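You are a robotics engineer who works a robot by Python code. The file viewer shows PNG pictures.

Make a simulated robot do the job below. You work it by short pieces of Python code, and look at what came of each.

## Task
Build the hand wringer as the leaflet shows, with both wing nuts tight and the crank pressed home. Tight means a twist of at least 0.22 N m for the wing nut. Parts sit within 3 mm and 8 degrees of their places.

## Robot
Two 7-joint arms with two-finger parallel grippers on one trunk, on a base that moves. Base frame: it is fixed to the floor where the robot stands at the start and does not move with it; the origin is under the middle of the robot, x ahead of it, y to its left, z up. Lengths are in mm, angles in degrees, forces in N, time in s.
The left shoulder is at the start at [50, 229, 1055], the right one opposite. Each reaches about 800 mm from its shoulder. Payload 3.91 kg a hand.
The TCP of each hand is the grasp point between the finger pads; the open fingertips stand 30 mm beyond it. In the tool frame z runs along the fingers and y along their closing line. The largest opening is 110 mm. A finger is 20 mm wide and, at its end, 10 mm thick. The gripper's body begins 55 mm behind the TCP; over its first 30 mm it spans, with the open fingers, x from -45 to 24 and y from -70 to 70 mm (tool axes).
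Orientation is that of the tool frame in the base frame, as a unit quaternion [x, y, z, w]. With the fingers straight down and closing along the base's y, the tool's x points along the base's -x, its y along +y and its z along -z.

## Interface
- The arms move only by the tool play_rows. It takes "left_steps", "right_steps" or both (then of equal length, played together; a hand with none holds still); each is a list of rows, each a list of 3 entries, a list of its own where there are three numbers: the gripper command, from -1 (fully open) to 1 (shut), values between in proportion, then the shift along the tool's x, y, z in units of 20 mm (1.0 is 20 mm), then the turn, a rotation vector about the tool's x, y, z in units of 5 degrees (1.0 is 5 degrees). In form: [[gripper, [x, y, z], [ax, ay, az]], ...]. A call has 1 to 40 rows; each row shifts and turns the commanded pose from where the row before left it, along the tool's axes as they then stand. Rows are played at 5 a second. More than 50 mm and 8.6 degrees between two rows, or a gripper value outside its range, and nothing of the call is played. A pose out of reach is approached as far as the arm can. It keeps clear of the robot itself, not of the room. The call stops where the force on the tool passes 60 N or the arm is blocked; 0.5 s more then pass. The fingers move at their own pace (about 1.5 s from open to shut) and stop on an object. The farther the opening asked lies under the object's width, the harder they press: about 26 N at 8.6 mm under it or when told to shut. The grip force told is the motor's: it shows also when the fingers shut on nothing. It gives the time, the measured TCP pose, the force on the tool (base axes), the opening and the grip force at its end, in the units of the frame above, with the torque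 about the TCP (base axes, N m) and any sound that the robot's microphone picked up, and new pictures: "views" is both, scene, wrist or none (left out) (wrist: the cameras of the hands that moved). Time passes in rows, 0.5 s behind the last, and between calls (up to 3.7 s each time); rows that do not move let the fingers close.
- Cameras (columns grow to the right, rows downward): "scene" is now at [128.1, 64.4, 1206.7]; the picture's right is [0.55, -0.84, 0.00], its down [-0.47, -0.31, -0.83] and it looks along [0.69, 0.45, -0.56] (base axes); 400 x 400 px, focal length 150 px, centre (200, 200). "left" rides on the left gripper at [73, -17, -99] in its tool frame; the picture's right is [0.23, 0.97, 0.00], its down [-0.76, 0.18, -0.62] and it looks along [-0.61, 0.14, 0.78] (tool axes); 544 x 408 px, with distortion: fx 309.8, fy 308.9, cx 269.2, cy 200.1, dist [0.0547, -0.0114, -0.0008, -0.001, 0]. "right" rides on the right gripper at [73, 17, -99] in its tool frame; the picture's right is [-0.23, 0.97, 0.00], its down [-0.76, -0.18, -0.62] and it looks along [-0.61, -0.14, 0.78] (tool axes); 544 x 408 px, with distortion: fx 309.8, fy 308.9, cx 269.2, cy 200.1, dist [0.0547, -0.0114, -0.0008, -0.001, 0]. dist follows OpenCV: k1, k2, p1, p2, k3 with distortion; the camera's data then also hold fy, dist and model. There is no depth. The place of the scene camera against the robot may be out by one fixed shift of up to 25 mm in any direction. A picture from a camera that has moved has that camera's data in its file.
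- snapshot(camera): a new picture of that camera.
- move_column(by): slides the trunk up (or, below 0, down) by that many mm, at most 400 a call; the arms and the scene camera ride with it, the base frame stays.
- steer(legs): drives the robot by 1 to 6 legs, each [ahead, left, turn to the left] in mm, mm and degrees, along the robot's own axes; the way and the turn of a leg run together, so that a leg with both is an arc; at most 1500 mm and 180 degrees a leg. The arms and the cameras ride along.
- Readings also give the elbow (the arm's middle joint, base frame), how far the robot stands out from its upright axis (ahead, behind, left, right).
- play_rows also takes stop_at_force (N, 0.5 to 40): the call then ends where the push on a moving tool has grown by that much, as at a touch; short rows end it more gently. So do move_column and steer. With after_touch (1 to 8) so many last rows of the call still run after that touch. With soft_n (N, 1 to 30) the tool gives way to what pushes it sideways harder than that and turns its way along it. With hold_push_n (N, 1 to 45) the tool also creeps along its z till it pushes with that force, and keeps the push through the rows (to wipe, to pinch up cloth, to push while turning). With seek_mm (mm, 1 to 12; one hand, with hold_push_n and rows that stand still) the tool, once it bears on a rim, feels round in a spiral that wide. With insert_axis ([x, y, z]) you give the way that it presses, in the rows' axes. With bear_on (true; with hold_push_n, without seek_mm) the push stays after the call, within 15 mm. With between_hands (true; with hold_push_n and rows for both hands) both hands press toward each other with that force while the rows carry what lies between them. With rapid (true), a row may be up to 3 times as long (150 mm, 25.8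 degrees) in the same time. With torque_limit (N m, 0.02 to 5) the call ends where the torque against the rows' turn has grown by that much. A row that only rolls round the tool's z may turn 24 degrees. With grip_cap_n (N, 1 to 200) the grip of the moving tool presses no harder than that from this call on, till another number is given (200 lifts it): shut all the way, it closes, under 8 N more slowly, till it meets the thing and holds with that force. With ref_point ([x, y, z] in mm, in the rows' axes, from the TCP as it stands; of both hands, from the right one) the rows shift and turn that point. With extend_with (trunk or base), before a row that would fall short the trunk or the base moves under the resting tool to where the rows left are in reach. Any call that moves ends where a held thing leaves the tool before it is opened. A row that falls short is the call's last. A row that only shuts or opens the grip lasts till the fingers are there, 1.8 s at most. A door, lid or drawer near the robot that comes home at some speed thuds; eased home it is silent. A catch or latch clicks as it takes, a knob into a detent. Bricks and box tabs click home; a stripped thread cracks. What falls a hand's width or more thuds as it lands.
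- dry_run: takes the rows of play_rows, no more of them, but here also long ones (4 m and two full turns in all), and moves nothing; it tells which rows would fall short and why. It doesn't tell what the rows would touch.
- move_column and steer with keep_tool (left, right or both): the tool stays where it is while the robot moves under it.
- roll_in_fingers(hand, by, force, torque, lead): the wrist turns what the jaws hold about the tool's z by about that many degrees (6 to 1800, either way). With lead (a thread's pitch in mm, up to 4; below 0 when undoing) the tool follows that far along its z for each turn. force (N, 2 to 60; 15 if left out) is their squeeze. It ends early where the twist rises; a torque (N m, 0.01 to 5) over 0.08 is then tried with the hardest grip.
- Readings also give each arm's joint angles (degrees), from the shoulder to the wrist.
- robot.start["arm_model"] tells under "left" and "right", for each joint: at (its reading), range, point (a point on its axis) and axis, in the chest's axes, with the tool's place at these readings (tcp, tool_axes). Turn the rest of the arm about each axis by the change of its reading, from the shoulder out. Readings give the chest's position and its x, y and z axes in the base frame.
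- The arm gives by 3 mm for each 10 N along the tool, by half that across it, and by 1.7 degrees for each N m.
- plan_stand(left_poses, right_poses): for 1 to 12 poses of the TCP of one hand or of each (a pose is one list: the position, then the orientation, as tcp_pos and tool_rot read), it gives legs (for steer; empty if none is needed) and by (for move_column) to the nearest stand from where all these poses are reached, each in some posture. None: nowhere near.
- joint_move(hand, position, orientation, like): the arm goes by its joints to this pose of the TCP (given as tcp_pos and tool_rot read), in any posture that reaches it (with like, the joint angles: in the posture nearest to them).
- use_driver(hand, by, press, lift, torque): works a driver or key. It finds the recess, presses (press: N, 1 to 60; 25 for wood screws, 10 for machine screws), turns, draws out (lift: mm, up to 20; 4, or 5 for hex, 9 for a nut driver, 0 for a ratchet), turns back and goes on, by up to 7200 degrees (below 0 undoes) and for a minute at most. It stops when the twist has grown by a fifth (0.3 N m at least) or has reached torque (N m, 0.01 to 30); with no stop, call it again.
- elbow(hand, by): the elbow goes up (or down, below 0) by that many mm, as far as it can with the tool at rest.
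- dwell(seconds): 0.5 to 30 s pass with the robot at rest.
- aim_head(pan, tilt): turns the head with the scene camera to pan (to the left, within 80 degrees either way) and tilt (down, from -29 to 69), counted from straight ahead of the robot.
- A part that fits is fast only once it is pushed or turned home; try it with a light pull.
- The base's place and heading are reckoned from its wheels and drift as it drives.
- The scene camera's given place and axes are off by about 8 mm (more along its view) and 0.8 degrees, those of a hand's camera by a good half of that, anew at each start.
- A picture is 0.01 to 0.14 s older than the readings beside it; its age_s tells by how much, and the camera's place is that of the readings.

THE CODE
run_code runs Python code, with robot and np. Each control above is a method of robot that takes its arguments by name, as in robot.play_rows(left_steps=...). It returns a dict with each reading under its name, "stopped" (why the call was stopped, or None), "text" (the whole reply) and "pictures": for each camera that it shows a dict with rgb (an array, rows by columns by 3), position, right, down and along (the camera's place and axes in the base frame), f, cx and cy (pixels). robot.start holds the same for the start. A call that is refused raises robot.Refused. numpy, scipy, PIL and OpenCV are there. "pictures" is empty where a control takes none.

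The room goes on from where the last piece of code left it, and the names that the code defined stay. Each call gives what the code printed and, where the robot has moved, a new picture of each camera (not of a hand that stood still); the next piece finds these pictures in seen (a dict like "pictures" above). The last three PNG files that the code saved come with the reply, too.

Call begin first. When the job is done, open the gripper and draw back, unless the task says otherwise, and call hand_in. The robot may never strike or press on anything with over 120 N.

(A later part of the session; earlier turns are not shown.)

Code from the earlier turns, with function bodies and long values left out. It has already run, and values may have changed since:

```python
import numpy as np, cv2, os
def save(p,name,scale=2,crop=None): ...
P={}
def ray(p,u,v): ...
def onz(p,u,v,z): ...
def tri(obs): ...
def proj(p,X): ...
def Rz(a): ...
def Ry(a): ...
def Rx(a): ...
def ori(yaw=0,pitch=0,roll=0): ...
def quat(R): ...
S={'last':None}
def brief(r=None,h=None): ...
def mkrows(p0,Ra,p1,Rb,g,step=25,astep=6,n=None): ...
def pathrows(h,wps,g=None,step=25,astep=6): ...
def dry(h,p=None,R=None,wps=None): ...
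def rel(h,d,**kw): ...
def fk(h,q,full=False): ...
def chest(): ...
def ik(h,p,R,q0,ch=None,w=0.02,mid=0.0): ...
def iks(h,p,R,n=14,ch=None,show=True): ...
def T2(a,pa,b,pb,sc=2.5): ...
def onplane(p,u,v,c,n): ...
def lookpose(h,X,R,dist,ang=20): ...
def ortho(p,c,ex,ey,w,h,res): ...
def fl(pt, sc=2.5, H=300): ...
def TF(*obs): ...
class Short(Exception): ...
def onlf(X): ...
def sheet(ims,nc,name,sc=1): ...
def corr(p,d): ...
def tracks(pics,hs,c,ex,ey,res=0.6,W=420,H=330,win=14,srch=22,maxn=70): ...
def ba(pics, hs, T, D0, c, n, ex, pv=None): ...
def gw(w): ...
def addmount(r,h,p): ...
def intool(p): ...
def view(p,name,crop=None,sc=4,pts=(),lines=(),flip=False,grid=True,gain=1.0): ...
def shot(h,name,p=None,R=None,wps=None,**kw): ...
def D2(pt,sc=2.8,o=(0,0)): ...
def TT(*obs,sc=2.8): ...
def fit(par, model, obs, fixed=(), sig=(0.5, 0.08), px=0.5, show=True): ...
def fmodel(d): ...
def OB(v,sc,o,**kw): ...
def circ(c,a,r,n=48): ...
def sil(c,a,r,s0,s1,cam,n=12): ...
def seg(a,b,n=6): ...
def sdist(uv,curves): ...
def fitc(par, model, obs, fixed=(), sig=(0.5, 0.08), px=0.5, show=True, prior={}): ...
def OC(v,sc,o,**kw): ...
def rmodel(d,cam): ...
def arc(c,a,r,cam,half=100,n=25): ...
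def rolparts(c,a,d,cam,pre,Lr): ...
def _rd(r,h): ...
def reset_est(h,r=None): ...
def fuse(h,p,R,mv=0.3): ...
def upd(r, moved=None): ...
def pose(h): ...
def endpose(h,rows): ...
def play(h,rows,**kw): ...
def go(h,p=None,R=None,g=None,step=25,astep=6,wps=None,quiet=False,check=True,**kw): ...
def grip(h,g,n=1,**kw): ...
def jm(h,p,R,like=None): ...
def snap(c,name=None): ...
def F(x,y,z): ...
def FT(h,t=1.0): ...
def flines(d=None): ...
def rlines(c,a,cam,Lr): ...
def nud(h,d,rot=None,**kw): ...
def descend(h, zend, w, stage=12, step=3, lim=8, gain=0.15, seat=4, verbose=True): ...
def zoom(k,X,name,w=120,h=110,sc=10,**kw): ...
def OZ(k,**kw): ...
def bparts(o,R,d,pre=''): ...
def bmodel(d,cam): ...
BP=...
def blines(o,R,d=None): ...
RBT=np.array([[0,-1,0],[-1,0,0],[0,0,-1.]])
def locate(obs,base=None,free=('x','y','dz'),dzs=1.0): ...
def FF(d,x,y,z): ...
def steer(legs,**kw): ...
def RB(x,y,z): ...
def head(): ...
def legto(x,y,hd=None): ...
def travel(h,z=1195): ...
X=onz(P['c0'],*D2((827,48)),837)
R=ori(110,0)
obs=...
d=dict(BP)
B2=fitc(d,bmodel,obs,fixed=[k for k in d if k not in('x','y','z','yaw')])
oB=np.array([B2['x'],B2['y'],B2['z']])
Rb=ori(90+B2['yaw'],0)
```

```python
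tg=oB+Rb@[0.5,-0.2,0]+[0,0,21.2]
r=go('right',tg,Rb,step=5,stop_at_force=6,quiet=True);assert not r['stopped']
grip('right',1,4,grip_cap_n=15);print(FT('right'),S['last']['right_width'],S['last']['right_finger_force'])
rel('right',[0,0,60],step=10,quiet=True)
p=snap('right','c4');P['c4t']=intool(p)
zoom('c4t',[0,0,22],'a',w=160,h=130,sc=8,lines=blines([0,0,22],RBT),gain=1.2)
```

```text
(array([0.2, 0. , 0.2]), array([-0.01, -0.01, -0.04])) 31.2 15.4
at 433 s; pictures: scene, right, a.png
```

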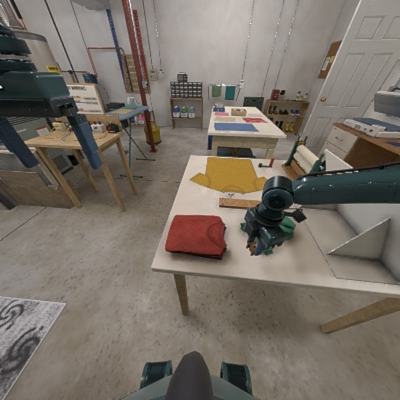

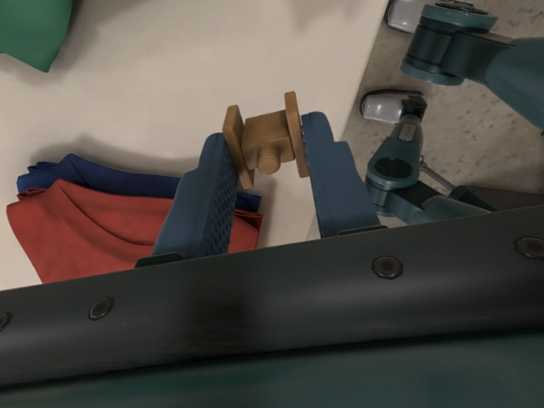

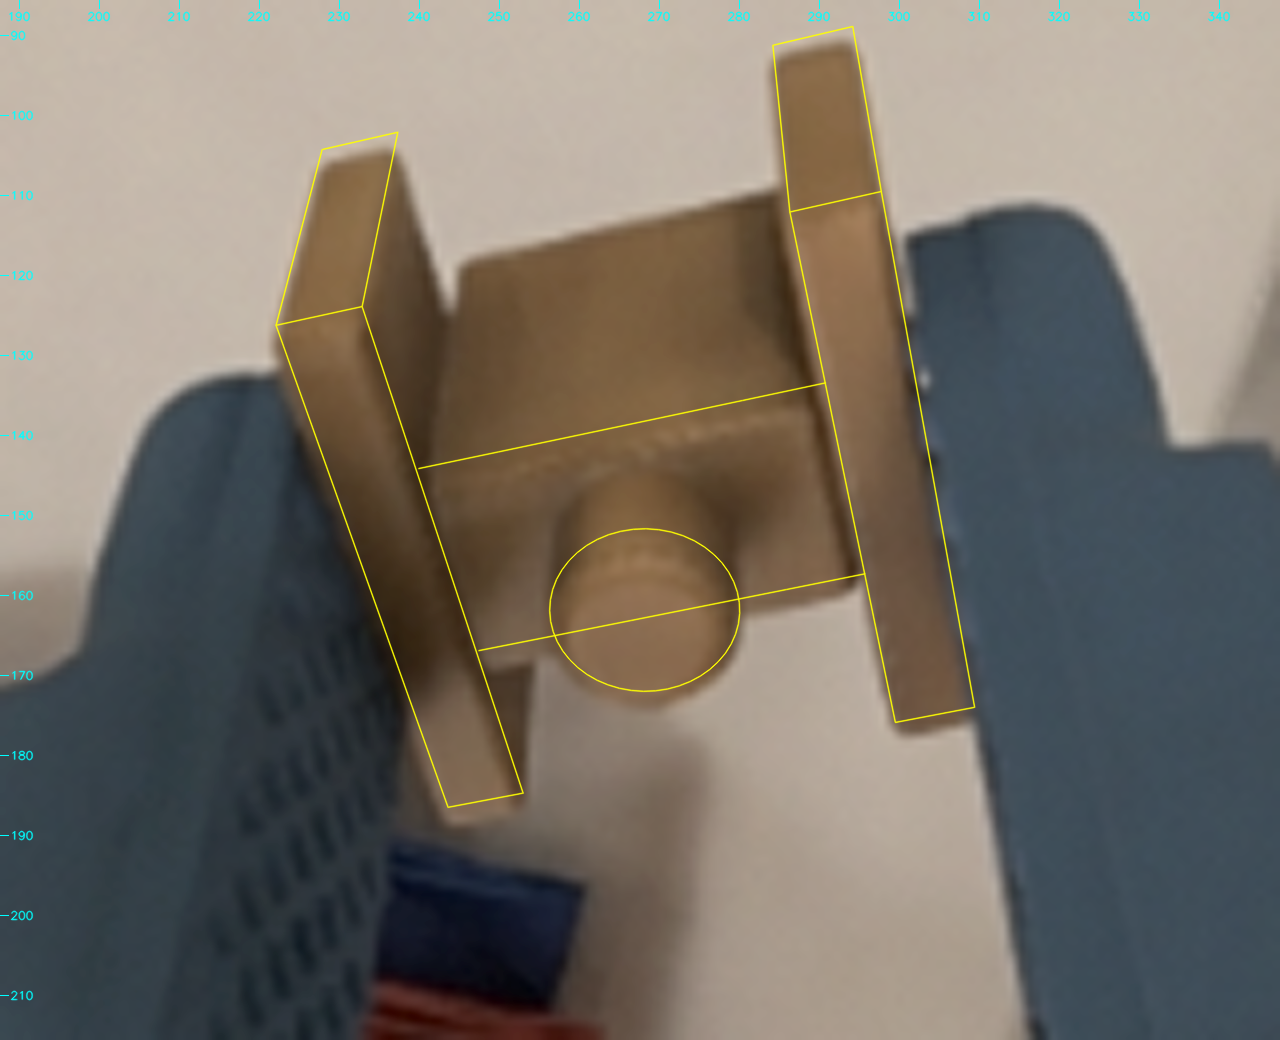

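```python
HB=np.array([-0.7,0,21.6])
go('right',wps=[([460,440,1050],ori(70,0)),(RB(400,-250,1200),ori(head()+20,0))],quiet=True)
steer([legto(60,170),[130,0,0]])
print(S['last']['right_width'])
shot('left','p0',[600,300,1120],ori(-10,0))
view(P['p0'],'a',(0,0,544,290),2.8,pts=[[680,222,815]]);brief()
```

```text
base [196.7, 160.8, 4.0] chest [192.6, 160.1, 1174.8] None
31.2
left p [601.0, 300.5, 1119.4] z [-0.004, 0.002, -1.0] y [0.177, 0.984, 0.002] F [-0.4, 0.9, 0.3] T [0.01, 0.01, 0.01] w 109.9 g 0.0 q [108.1, 34.2, -87.6, 103.8, 107.7, -98.6, 57.1]
right p [607.9, -63.7, 1201.0] z [0.003, -0.005, -1.0] y [-0.405, 0.914, -0.006] F [-0.1, 0.1, -0.5] T [0.01, -0.01, 0.04] w 31.2 g 15.2 q [138.2, 51.4, -111.5, 103.0, 121.7, -100.8, 28.9]
at 444 s; pictures: scene, right, left, a.png
```

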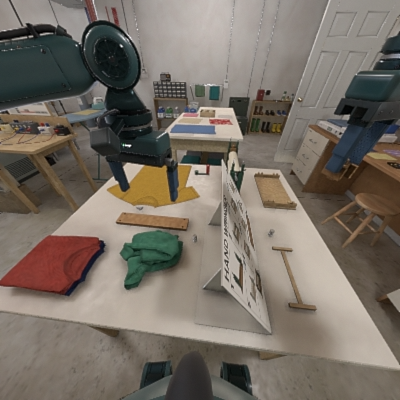

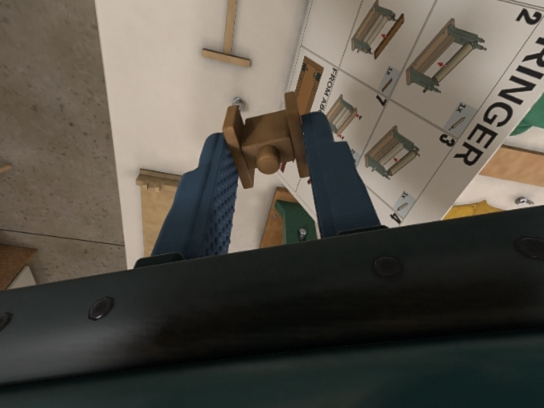

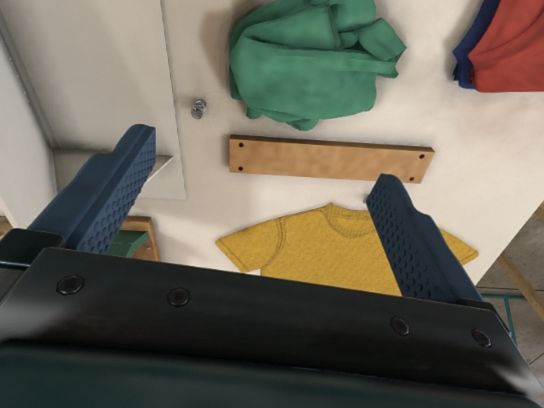

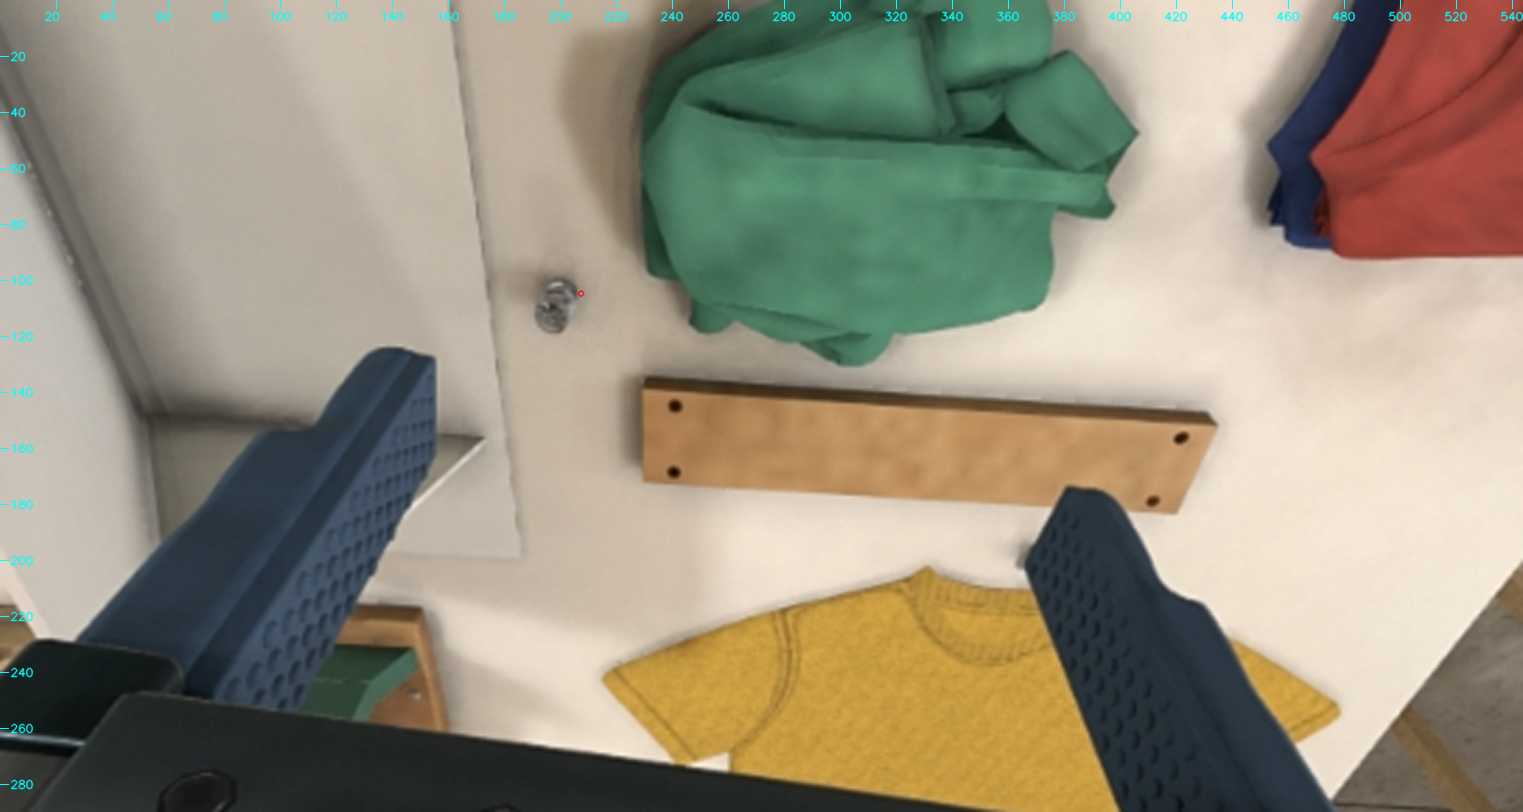

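```python
m=P['p0'];print('base edge',onz(m,*D2((462,100)),804),onz(m,*D2((520,555)),804))
X=onz(m,*D2((556,305)),818);print('spring',X)
pr=snap('right','p0r');print('top edge',[onz(pr,u,v,1062) for u,v in((441,217),(543,90))])
R=ori(-90,25);pp=lookpose('left',X,R,200,ang=22);print(pp)
shot('left','p1',wps=[([660,330,1050],ori(-60,10)),(pp,R)]);brief(h='left')
zoom('p1',X,'a',w=80,h=80,sc=13,gain=1.0)
view(P['p1'],'b',None,2)
```

```text
base edge [602.99 176.98 804.  ] [850.76 169.9  804.  ]
spring [685.26 210.31 818.  ]
top edge [array([ 715.73,  130.94, 1062.  ]), array([ 587.08,  135.53, 1062.  ])]
[678.15 247.52 894.53]
left p [676.5, 247.6, 897.8] z [0.004, -0.424, -0.906] y [1.0, 0.001, 0.004] F [-1.2, -1.0, 0.8] T [0.03, -0.03, 0.01] w 109.9 g 0.0 q [76.3, 31.9, -88.7, 88.6, 94.7, -64.1, -41.3]
at 449 s; pictures: scene, left, a.png, b.png
```

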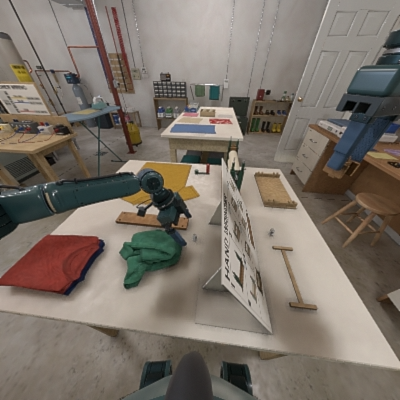

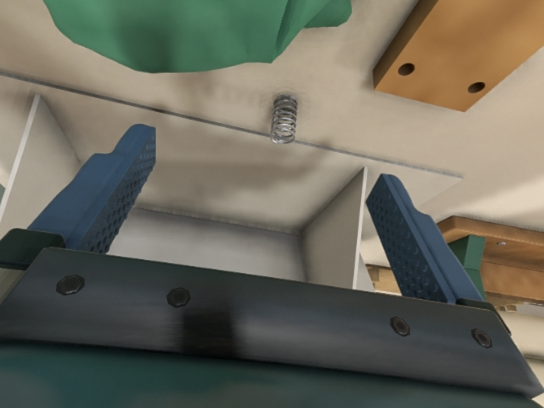

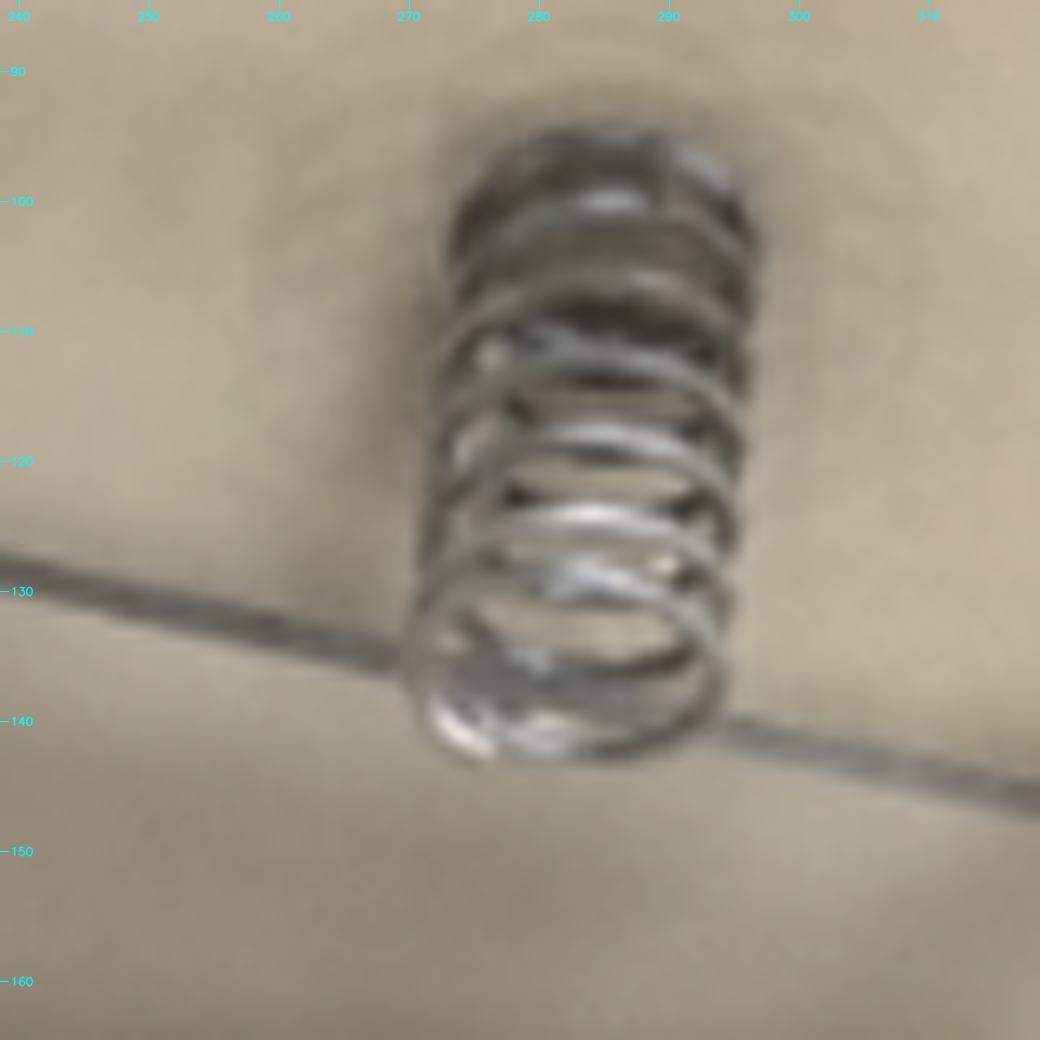

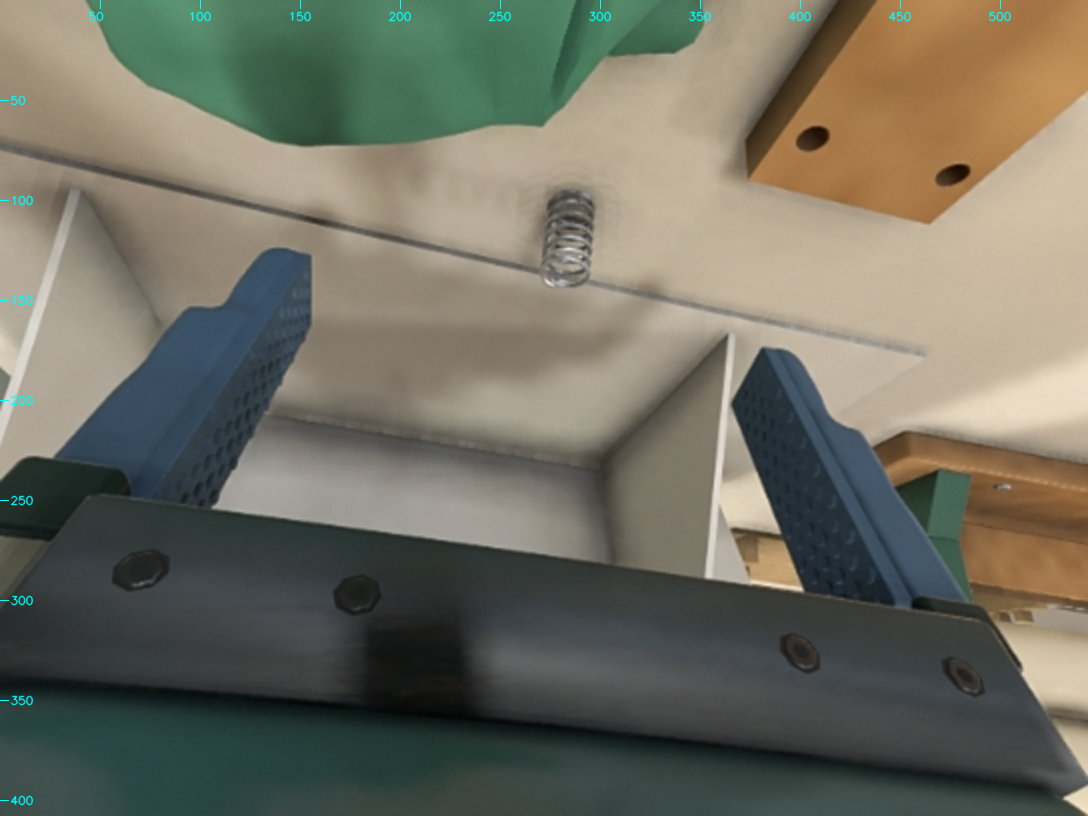

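```python
R=ori(-45,22);shot('left','p2',lookpose('left',X,R,200,ang=22),R)
R=ori(-130,22);shot('left','p3',wps=[([678,250,900],ori(-90,22)),(lookpose('left',X,R,200,ang=22),R)]);brief(h='left')
zoom('p2',X,'a',w=80,h=80,sc=13);zoom('p3',X,'b',w=80,h=80,sc=13)
```

```text
left p [700.1, 240.9, 896.5] z [-0.242, -0.286, -0.927] y [0.765, -0.644, -0.001] F [-0.8, -0.2, -0.2] T [-0.01, 0.02, -0.02] w 109.9 g 0.1 q [77.7, 17.5, -87.3, 64.8, 102.0, -83.3, -88.9]
at 455 s; pictures: scene, left, a.png, b.png
```

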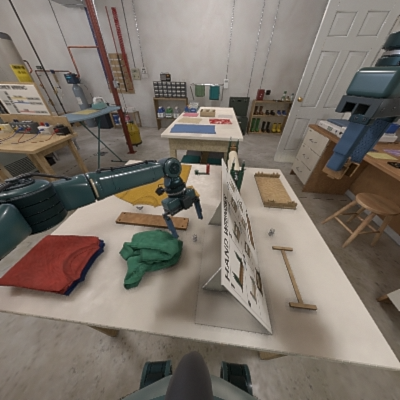

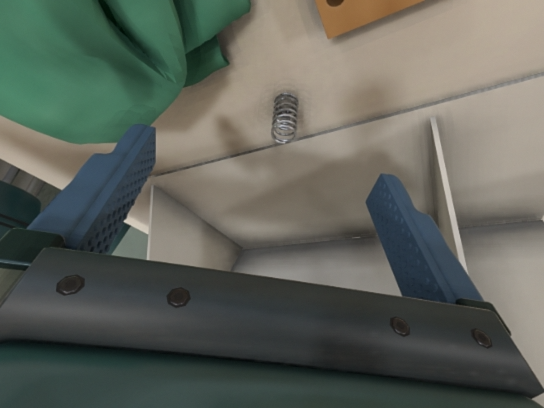

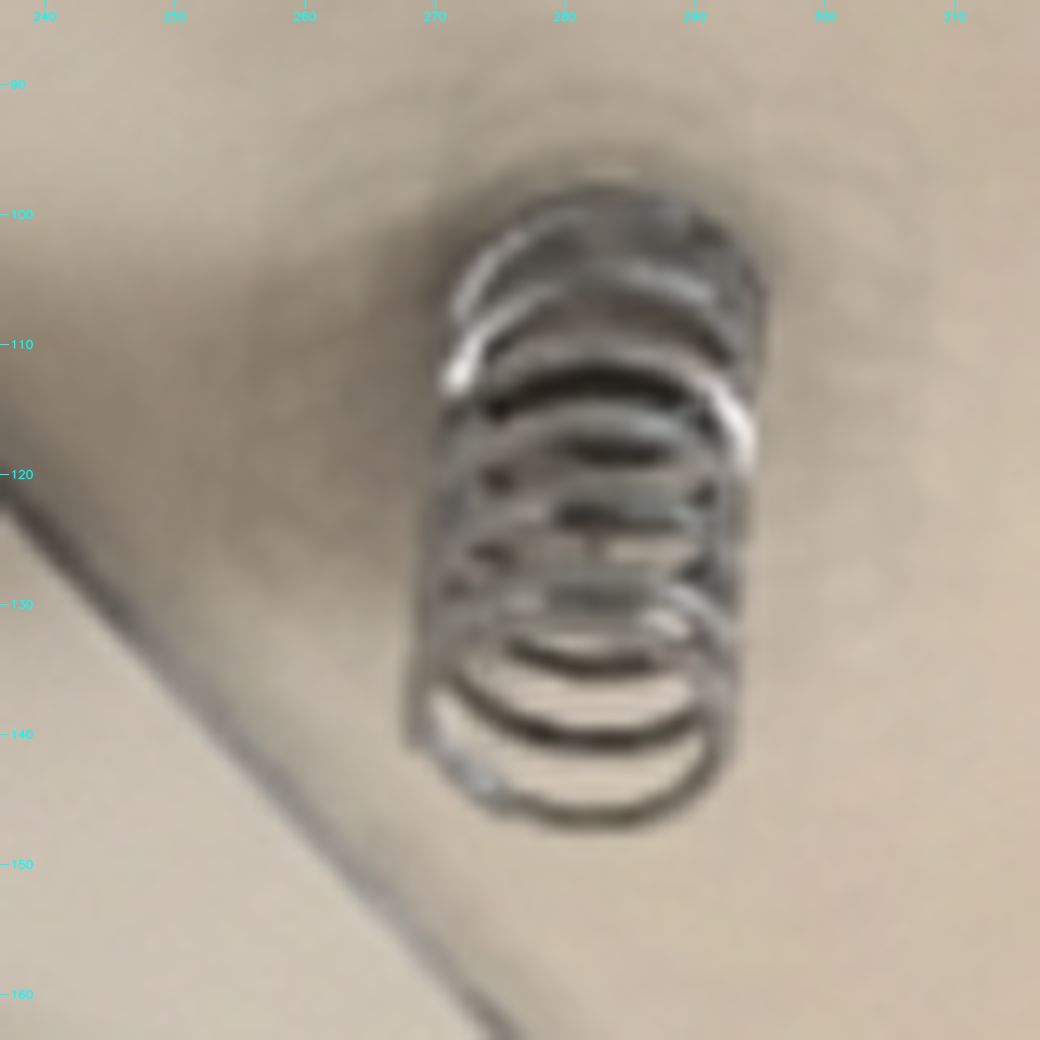

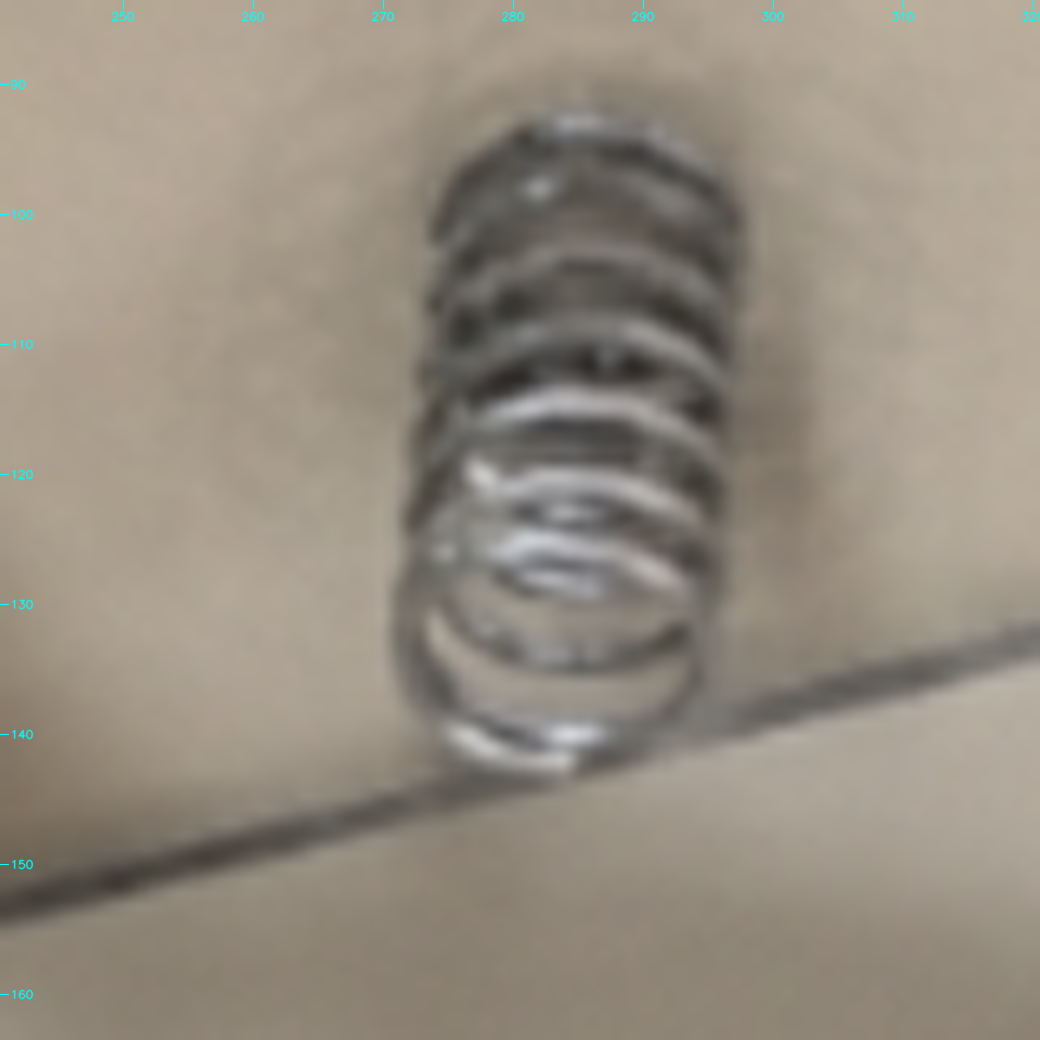

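```python
def sparts(c,a,d,cam):
    c=np.array(c,float);a=np.array(a,float);far=2*c-cam
    return {'side':sil(c,a,d['r'],0,d['h'],cam),'bot':[arc(c+0.5*a,a,d['r'],cam,95)],'top':[arc(c+(d['h']-0.5)*a,a,d['r'],far,95)]}
def smodel(d,cam): return sparts([d['x'],d['y'],d['z']],[0,0,1],d,cam)
obs=OZ('p1',side=[(447,260),(412,620),(758,260),(728,650)],bot=[(605,125)],top=[(560,766)])
obs+=OZ('p2',side=[(447,330),(406,700),(766,300),(737,700)],bot=[(610,186)],top=[(590,831)])
obs+=OZ('p3',side=[(428,250),(392,620),(746,230),(719,600)],bot=[(595,108)],top=[(550,778)])
obs+=OC('p0',2.8,(0,0),side=[(535,315),(575,300)])
SP=fitc(dict(x=685,y=210,z=803,r=7.8,h=31),smodel,obs,px=0.7)
def slines(c,a,cam): return [L for m in sparts(c,a,SP,cam).values() for L in m]
```

```text
x=687.85(0.41), y=211.25(0.63), z=798.70(0.84), r=7.98(0.15), h=29.87(0.60)
rms px 0.55 [('p0', 'side', [-1.4]), ('p0', 'side', [1.4])]
at 455 s; pictures: none, as the robot has not moved
```

```python
oS=np.array([SP['x'],SP['y'],SP['z']]);Rs_=ori(-90,12)
tgS=oS+[0,0,21]-Rs_@[0,0,21]
go('left',[690,240,900],ori(-90,15),g=gw(40),quiet=True)
shot('left','p4',tgS+[0,0,28],Rs_);brief(h='left')
zoom('p4',oS+[0,0,15],'a',w=160,h=110,sc=8,lines=slines(oS,[0,0,1],P['p4']['position']))
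```

```text
left p [688.1, 217.1, 868.7] z [0.0, -0.211, -0.978] y [1.0, 0.001, -0.0] F [-0.3, -0.3, -0.3] T [0.02, 0.01, 0.03] w 40.0 g 0.1 q [78.8, 19.4, -95.2, 79.7, 88.0, -69.2, -34.1]
at 459 s; pictures: scene, left, a.png
```

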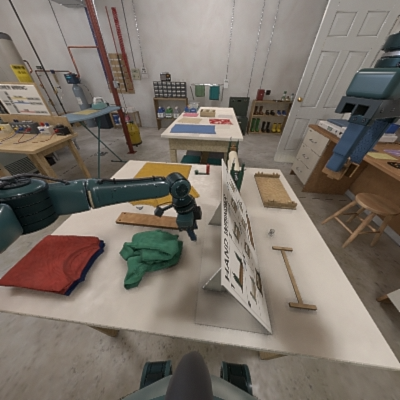

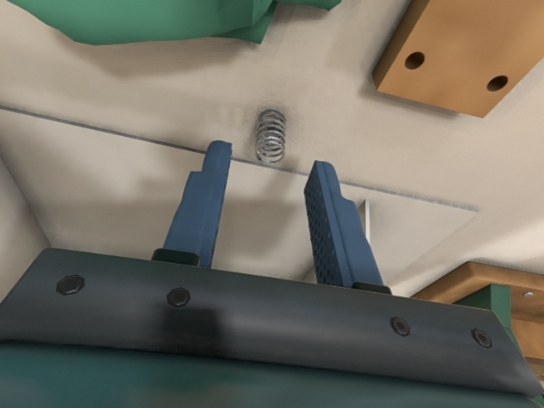

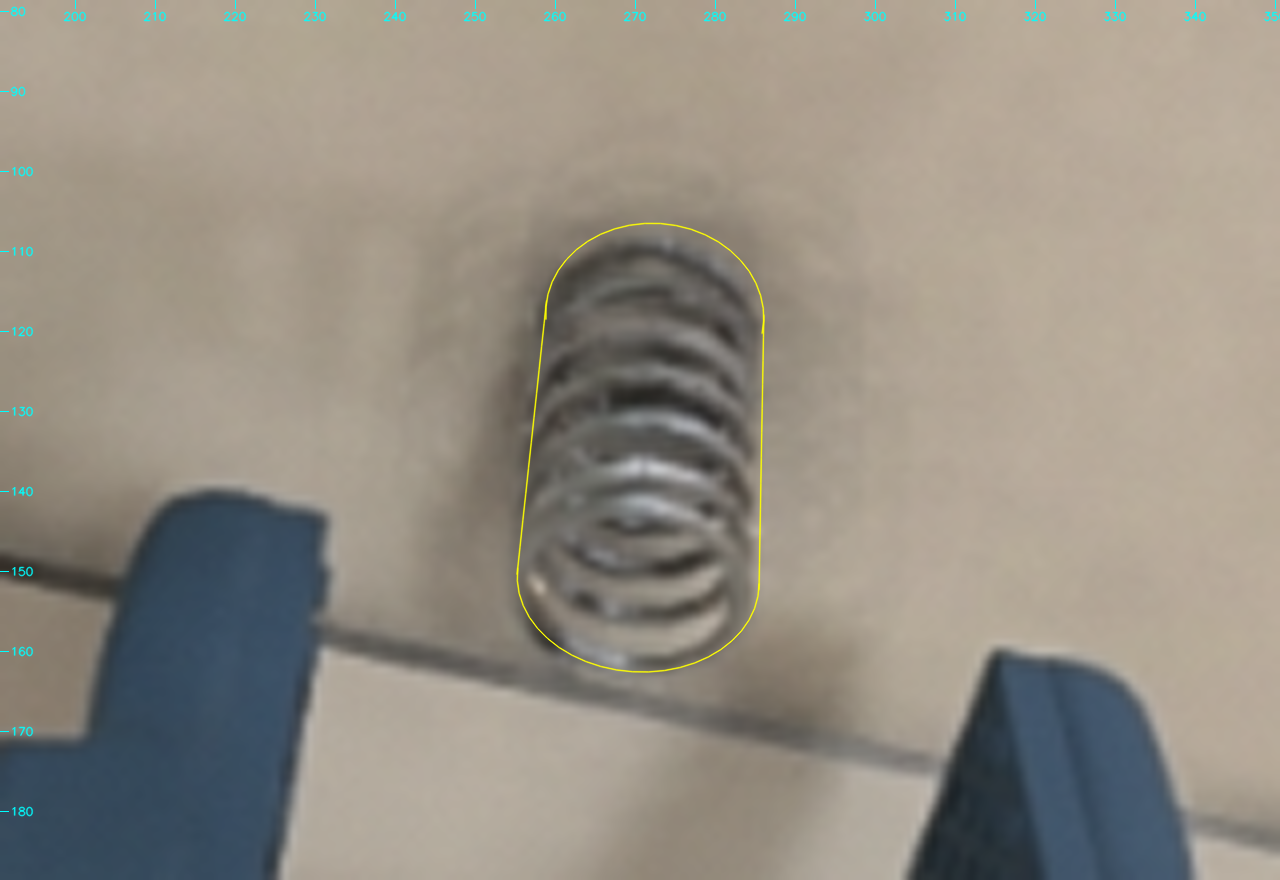

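```python
r=go('left',tgS+[-0.3,0,0.7],Rs_,step=5,stop_at_force=6,quiet=True);assert not r['stopped']
grip('left',gw(24),3)
grip('left',1,6,grip_cap_n=9);print(FT('left'),S['last']['left_width'],S['last']['left_finger_force'])
pg,Rg_=pose('left');HS_c=Rg_.T@(np.array([pg[0],oS[1],oS[2]+0.7])-pg);HS_a=Rg_.T@[0,0,1];print(HS_c,HS_a)
rel('left',[0,10,60],step=10,quiet=True)
p=snap('left','p5');P['p5t']=intool(p)
zoom('p5t',[0,0,25],'a',w=160,h=110,sc=8,lines=slines(HS_c,HS_a,P['p5t']['position']));print(S['last']['left_width'])
```

```text
(array([ 0.1, -0.6,  0.6]), array([-0.03, -0.02, -0.02])) 16.4 7.5
[ 4.78  0.   42.14] [-0.21 -0.   -0.98]
16.4
at 467 s; pictures: scene, left, a.png
```

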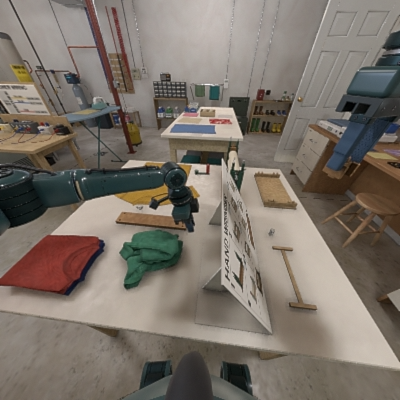

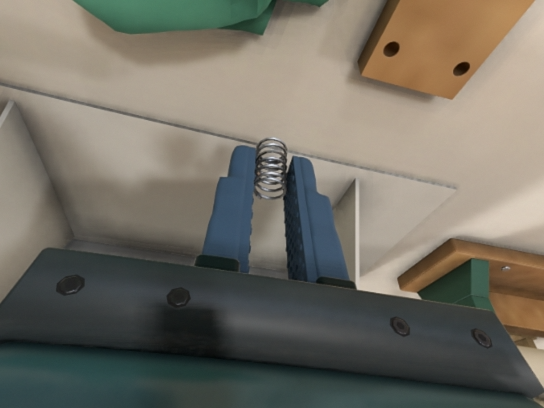

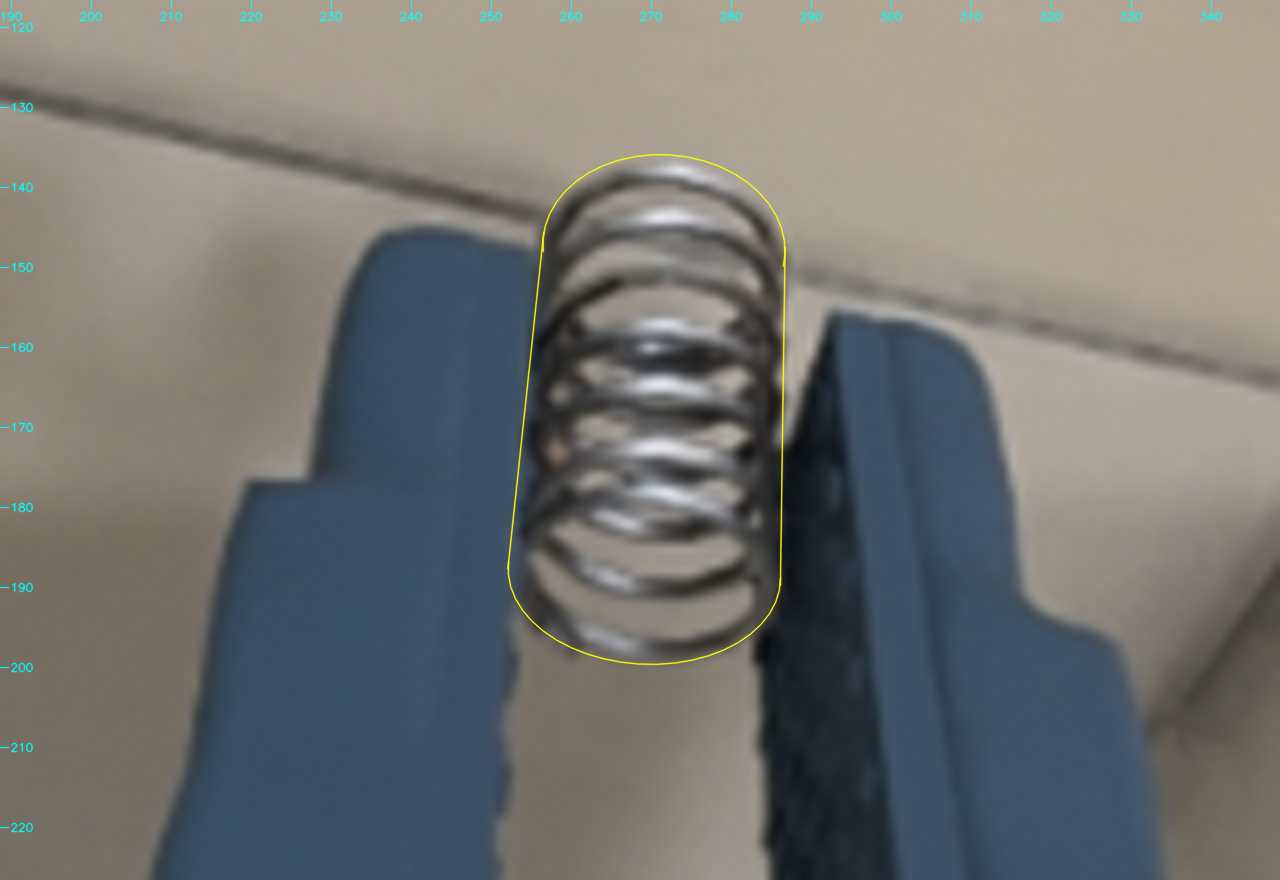

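```python
go('left',wps=[([680,300,1100],ori(-70,10)),(RB(420,250,1200),ori(head()-10,0))],quiet=True);brief()
steer([[-130,0,0]])
steer([legto(50,-660)])
view(S['last']['pictures']['scene'],'a',None,2)
```

```text
left p [592.6, 434.0, 1202.8] z [0.0, 0.0, -1.0] y [0.106, 0.994, 0.0] F [0.9, 0.1, -0.7] T [0.01, 0.03, -0.03] w 16.4 g 7.6 q [125.6, 50.4, -96.1, 98.0, 116.1, -107.8, 40.6]
right p [607.8, -63.7, 1200.9] z [0.001, -0.004, -1.0] y [-0.405, 0.914, -0.004] F [-0.4, -0.7, 0.0] T [-0.03, 0.01, 0.02] w 31.2 g 15.2 q [138.4, 51.2, -111.2, 102.4, 122.0, -101.4, 28.7]
  > left joints allow a turn about the tool's z of: [210.0, -150.0]
base [63.1, 150.2, 3.9] chest [63.8, 150.8, 1169.7] None
base [43.6, -654.1, 3.6] chest [49.7, -655.9, 1171.7] None
at 480 s; pictures: scene, right, left, a.png
```

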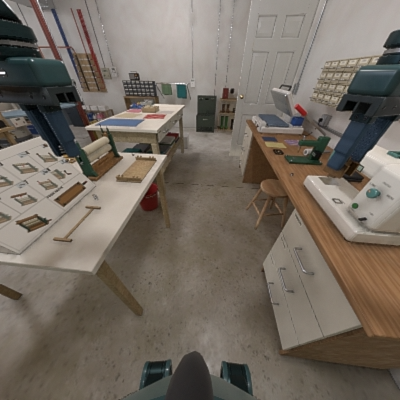

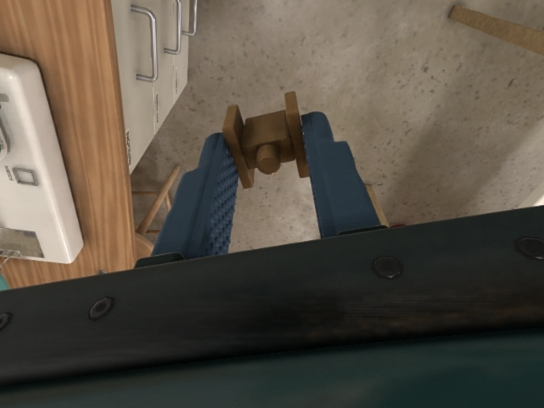

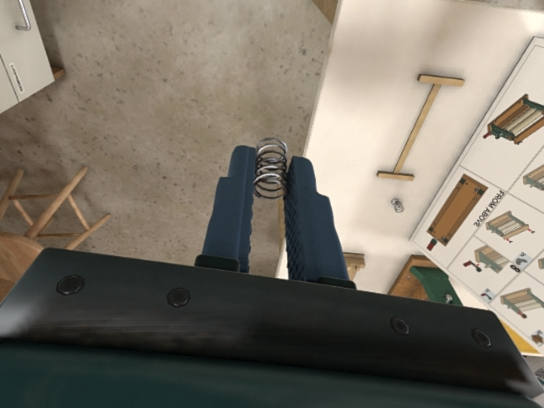

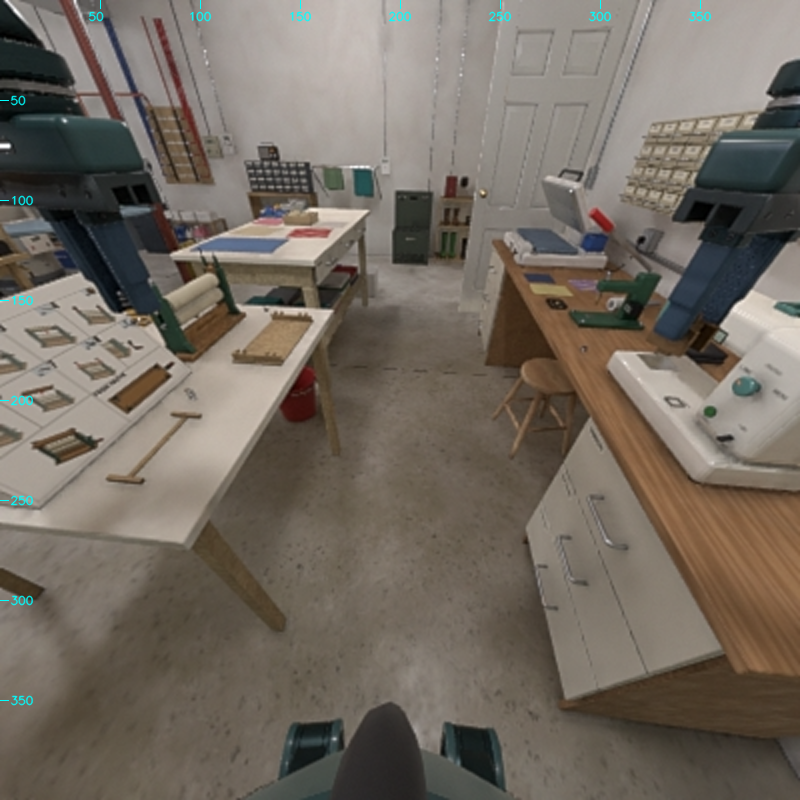

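```python
m=S['last']['pictures']['scene'];c1=onz(m,188/2,543/2,800);c2=onz(m,333/2,310/2,800);print(c1,c2)
m=snap('left');e1=onz(m,338,3,800);e2=onz(m,305,150,800);print(e1,e2,np.degrees(np.arctan2(*(e2-e1)[1::-1])))
steer([legto(980,-680)])
steer([[0,0,88-head()]])
m=S['last']['pictures']['scene'];view(m,'a',None,2.5,lines=flines())
```

```text
[ 401.81 -276.83  800.  ] [1362.88 -302.6   800.  ]
[ 417.25 -293.07  800.  ] [ 645.08 -297.53  800.  ] -1.1219306724397367
base [983.0, -687.4, 2.4] chest [984.6, -688.0, 1169.8] None
base [982.0, -688.8, 89.0] chest [984.2, -688.1, 1169.8] None
at 489 s; pictures: scene, right, left, a.png
```

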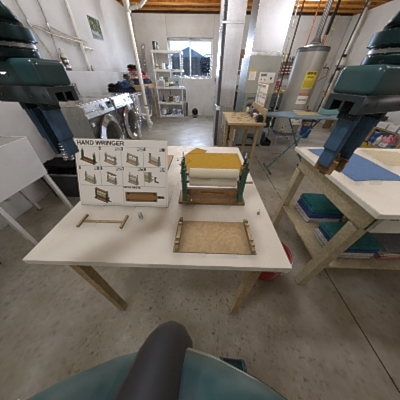

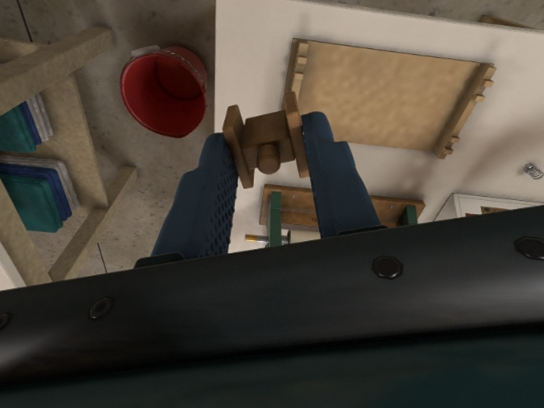

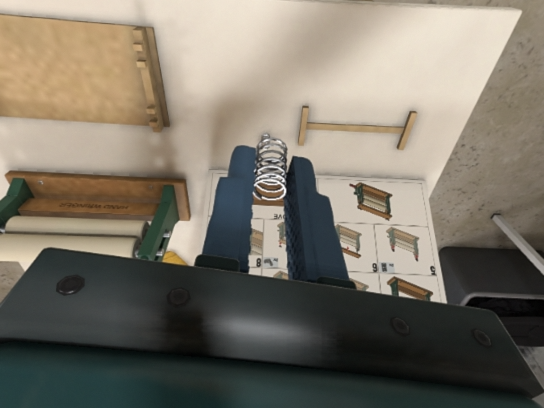

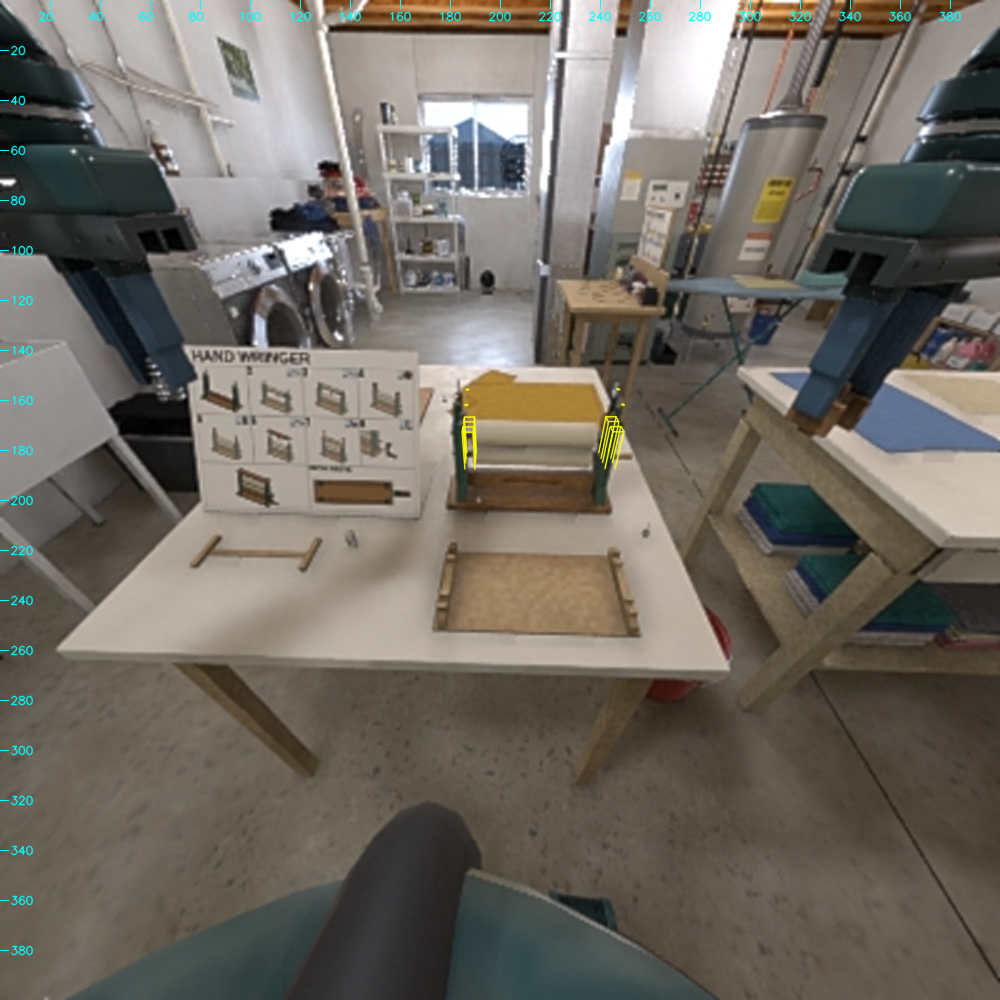

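```python
m=snap('right');print(onz(m,330,3,800),onz(m,530,30,800))
steer([legto(965,-490)])
go('left',RB(330,330,1190),ori(90,0),quiet=True)
shot('right','g1',[1060,-20,1150],ori(100,0));brief()
view(P['g1'],'a',(0,0,544,290),2.8,gain=1.3,lines=flines())
```

```text
[1163.85 -309.7   800.  ] [ 882.19 -301.27  800.  ]
base [963.1, -487.8, 88.8] chest [964.9, -486.6, 1170.3] None
left p [641.4, -149.9, 1191.1] z [0.001, 0.001, -1.0] y [-1.0, 0.003, -0.001] F [0.5, -1.0, 0.0] T [0.0, -0.02, 0.02] w 16.4 g 7.7 q [130.4, 71.9, -93.7, 114.1, 117.4, -115.6, 49.4]
right p [1060.7, -20.2, 1148.6] z [-0.005, 0.004, -1.0] y [-0.985, -0.175, 0.004] F [0.3, 0.6, -0.3] T [-0.02, -0.01, -0.02] w 31.2 g 15.5 q [126.4, 22.3, -110.6, 86.2, 123.5, -87.6, 45.7]
at 495 s; pictures: scene, right, left, a.png
```

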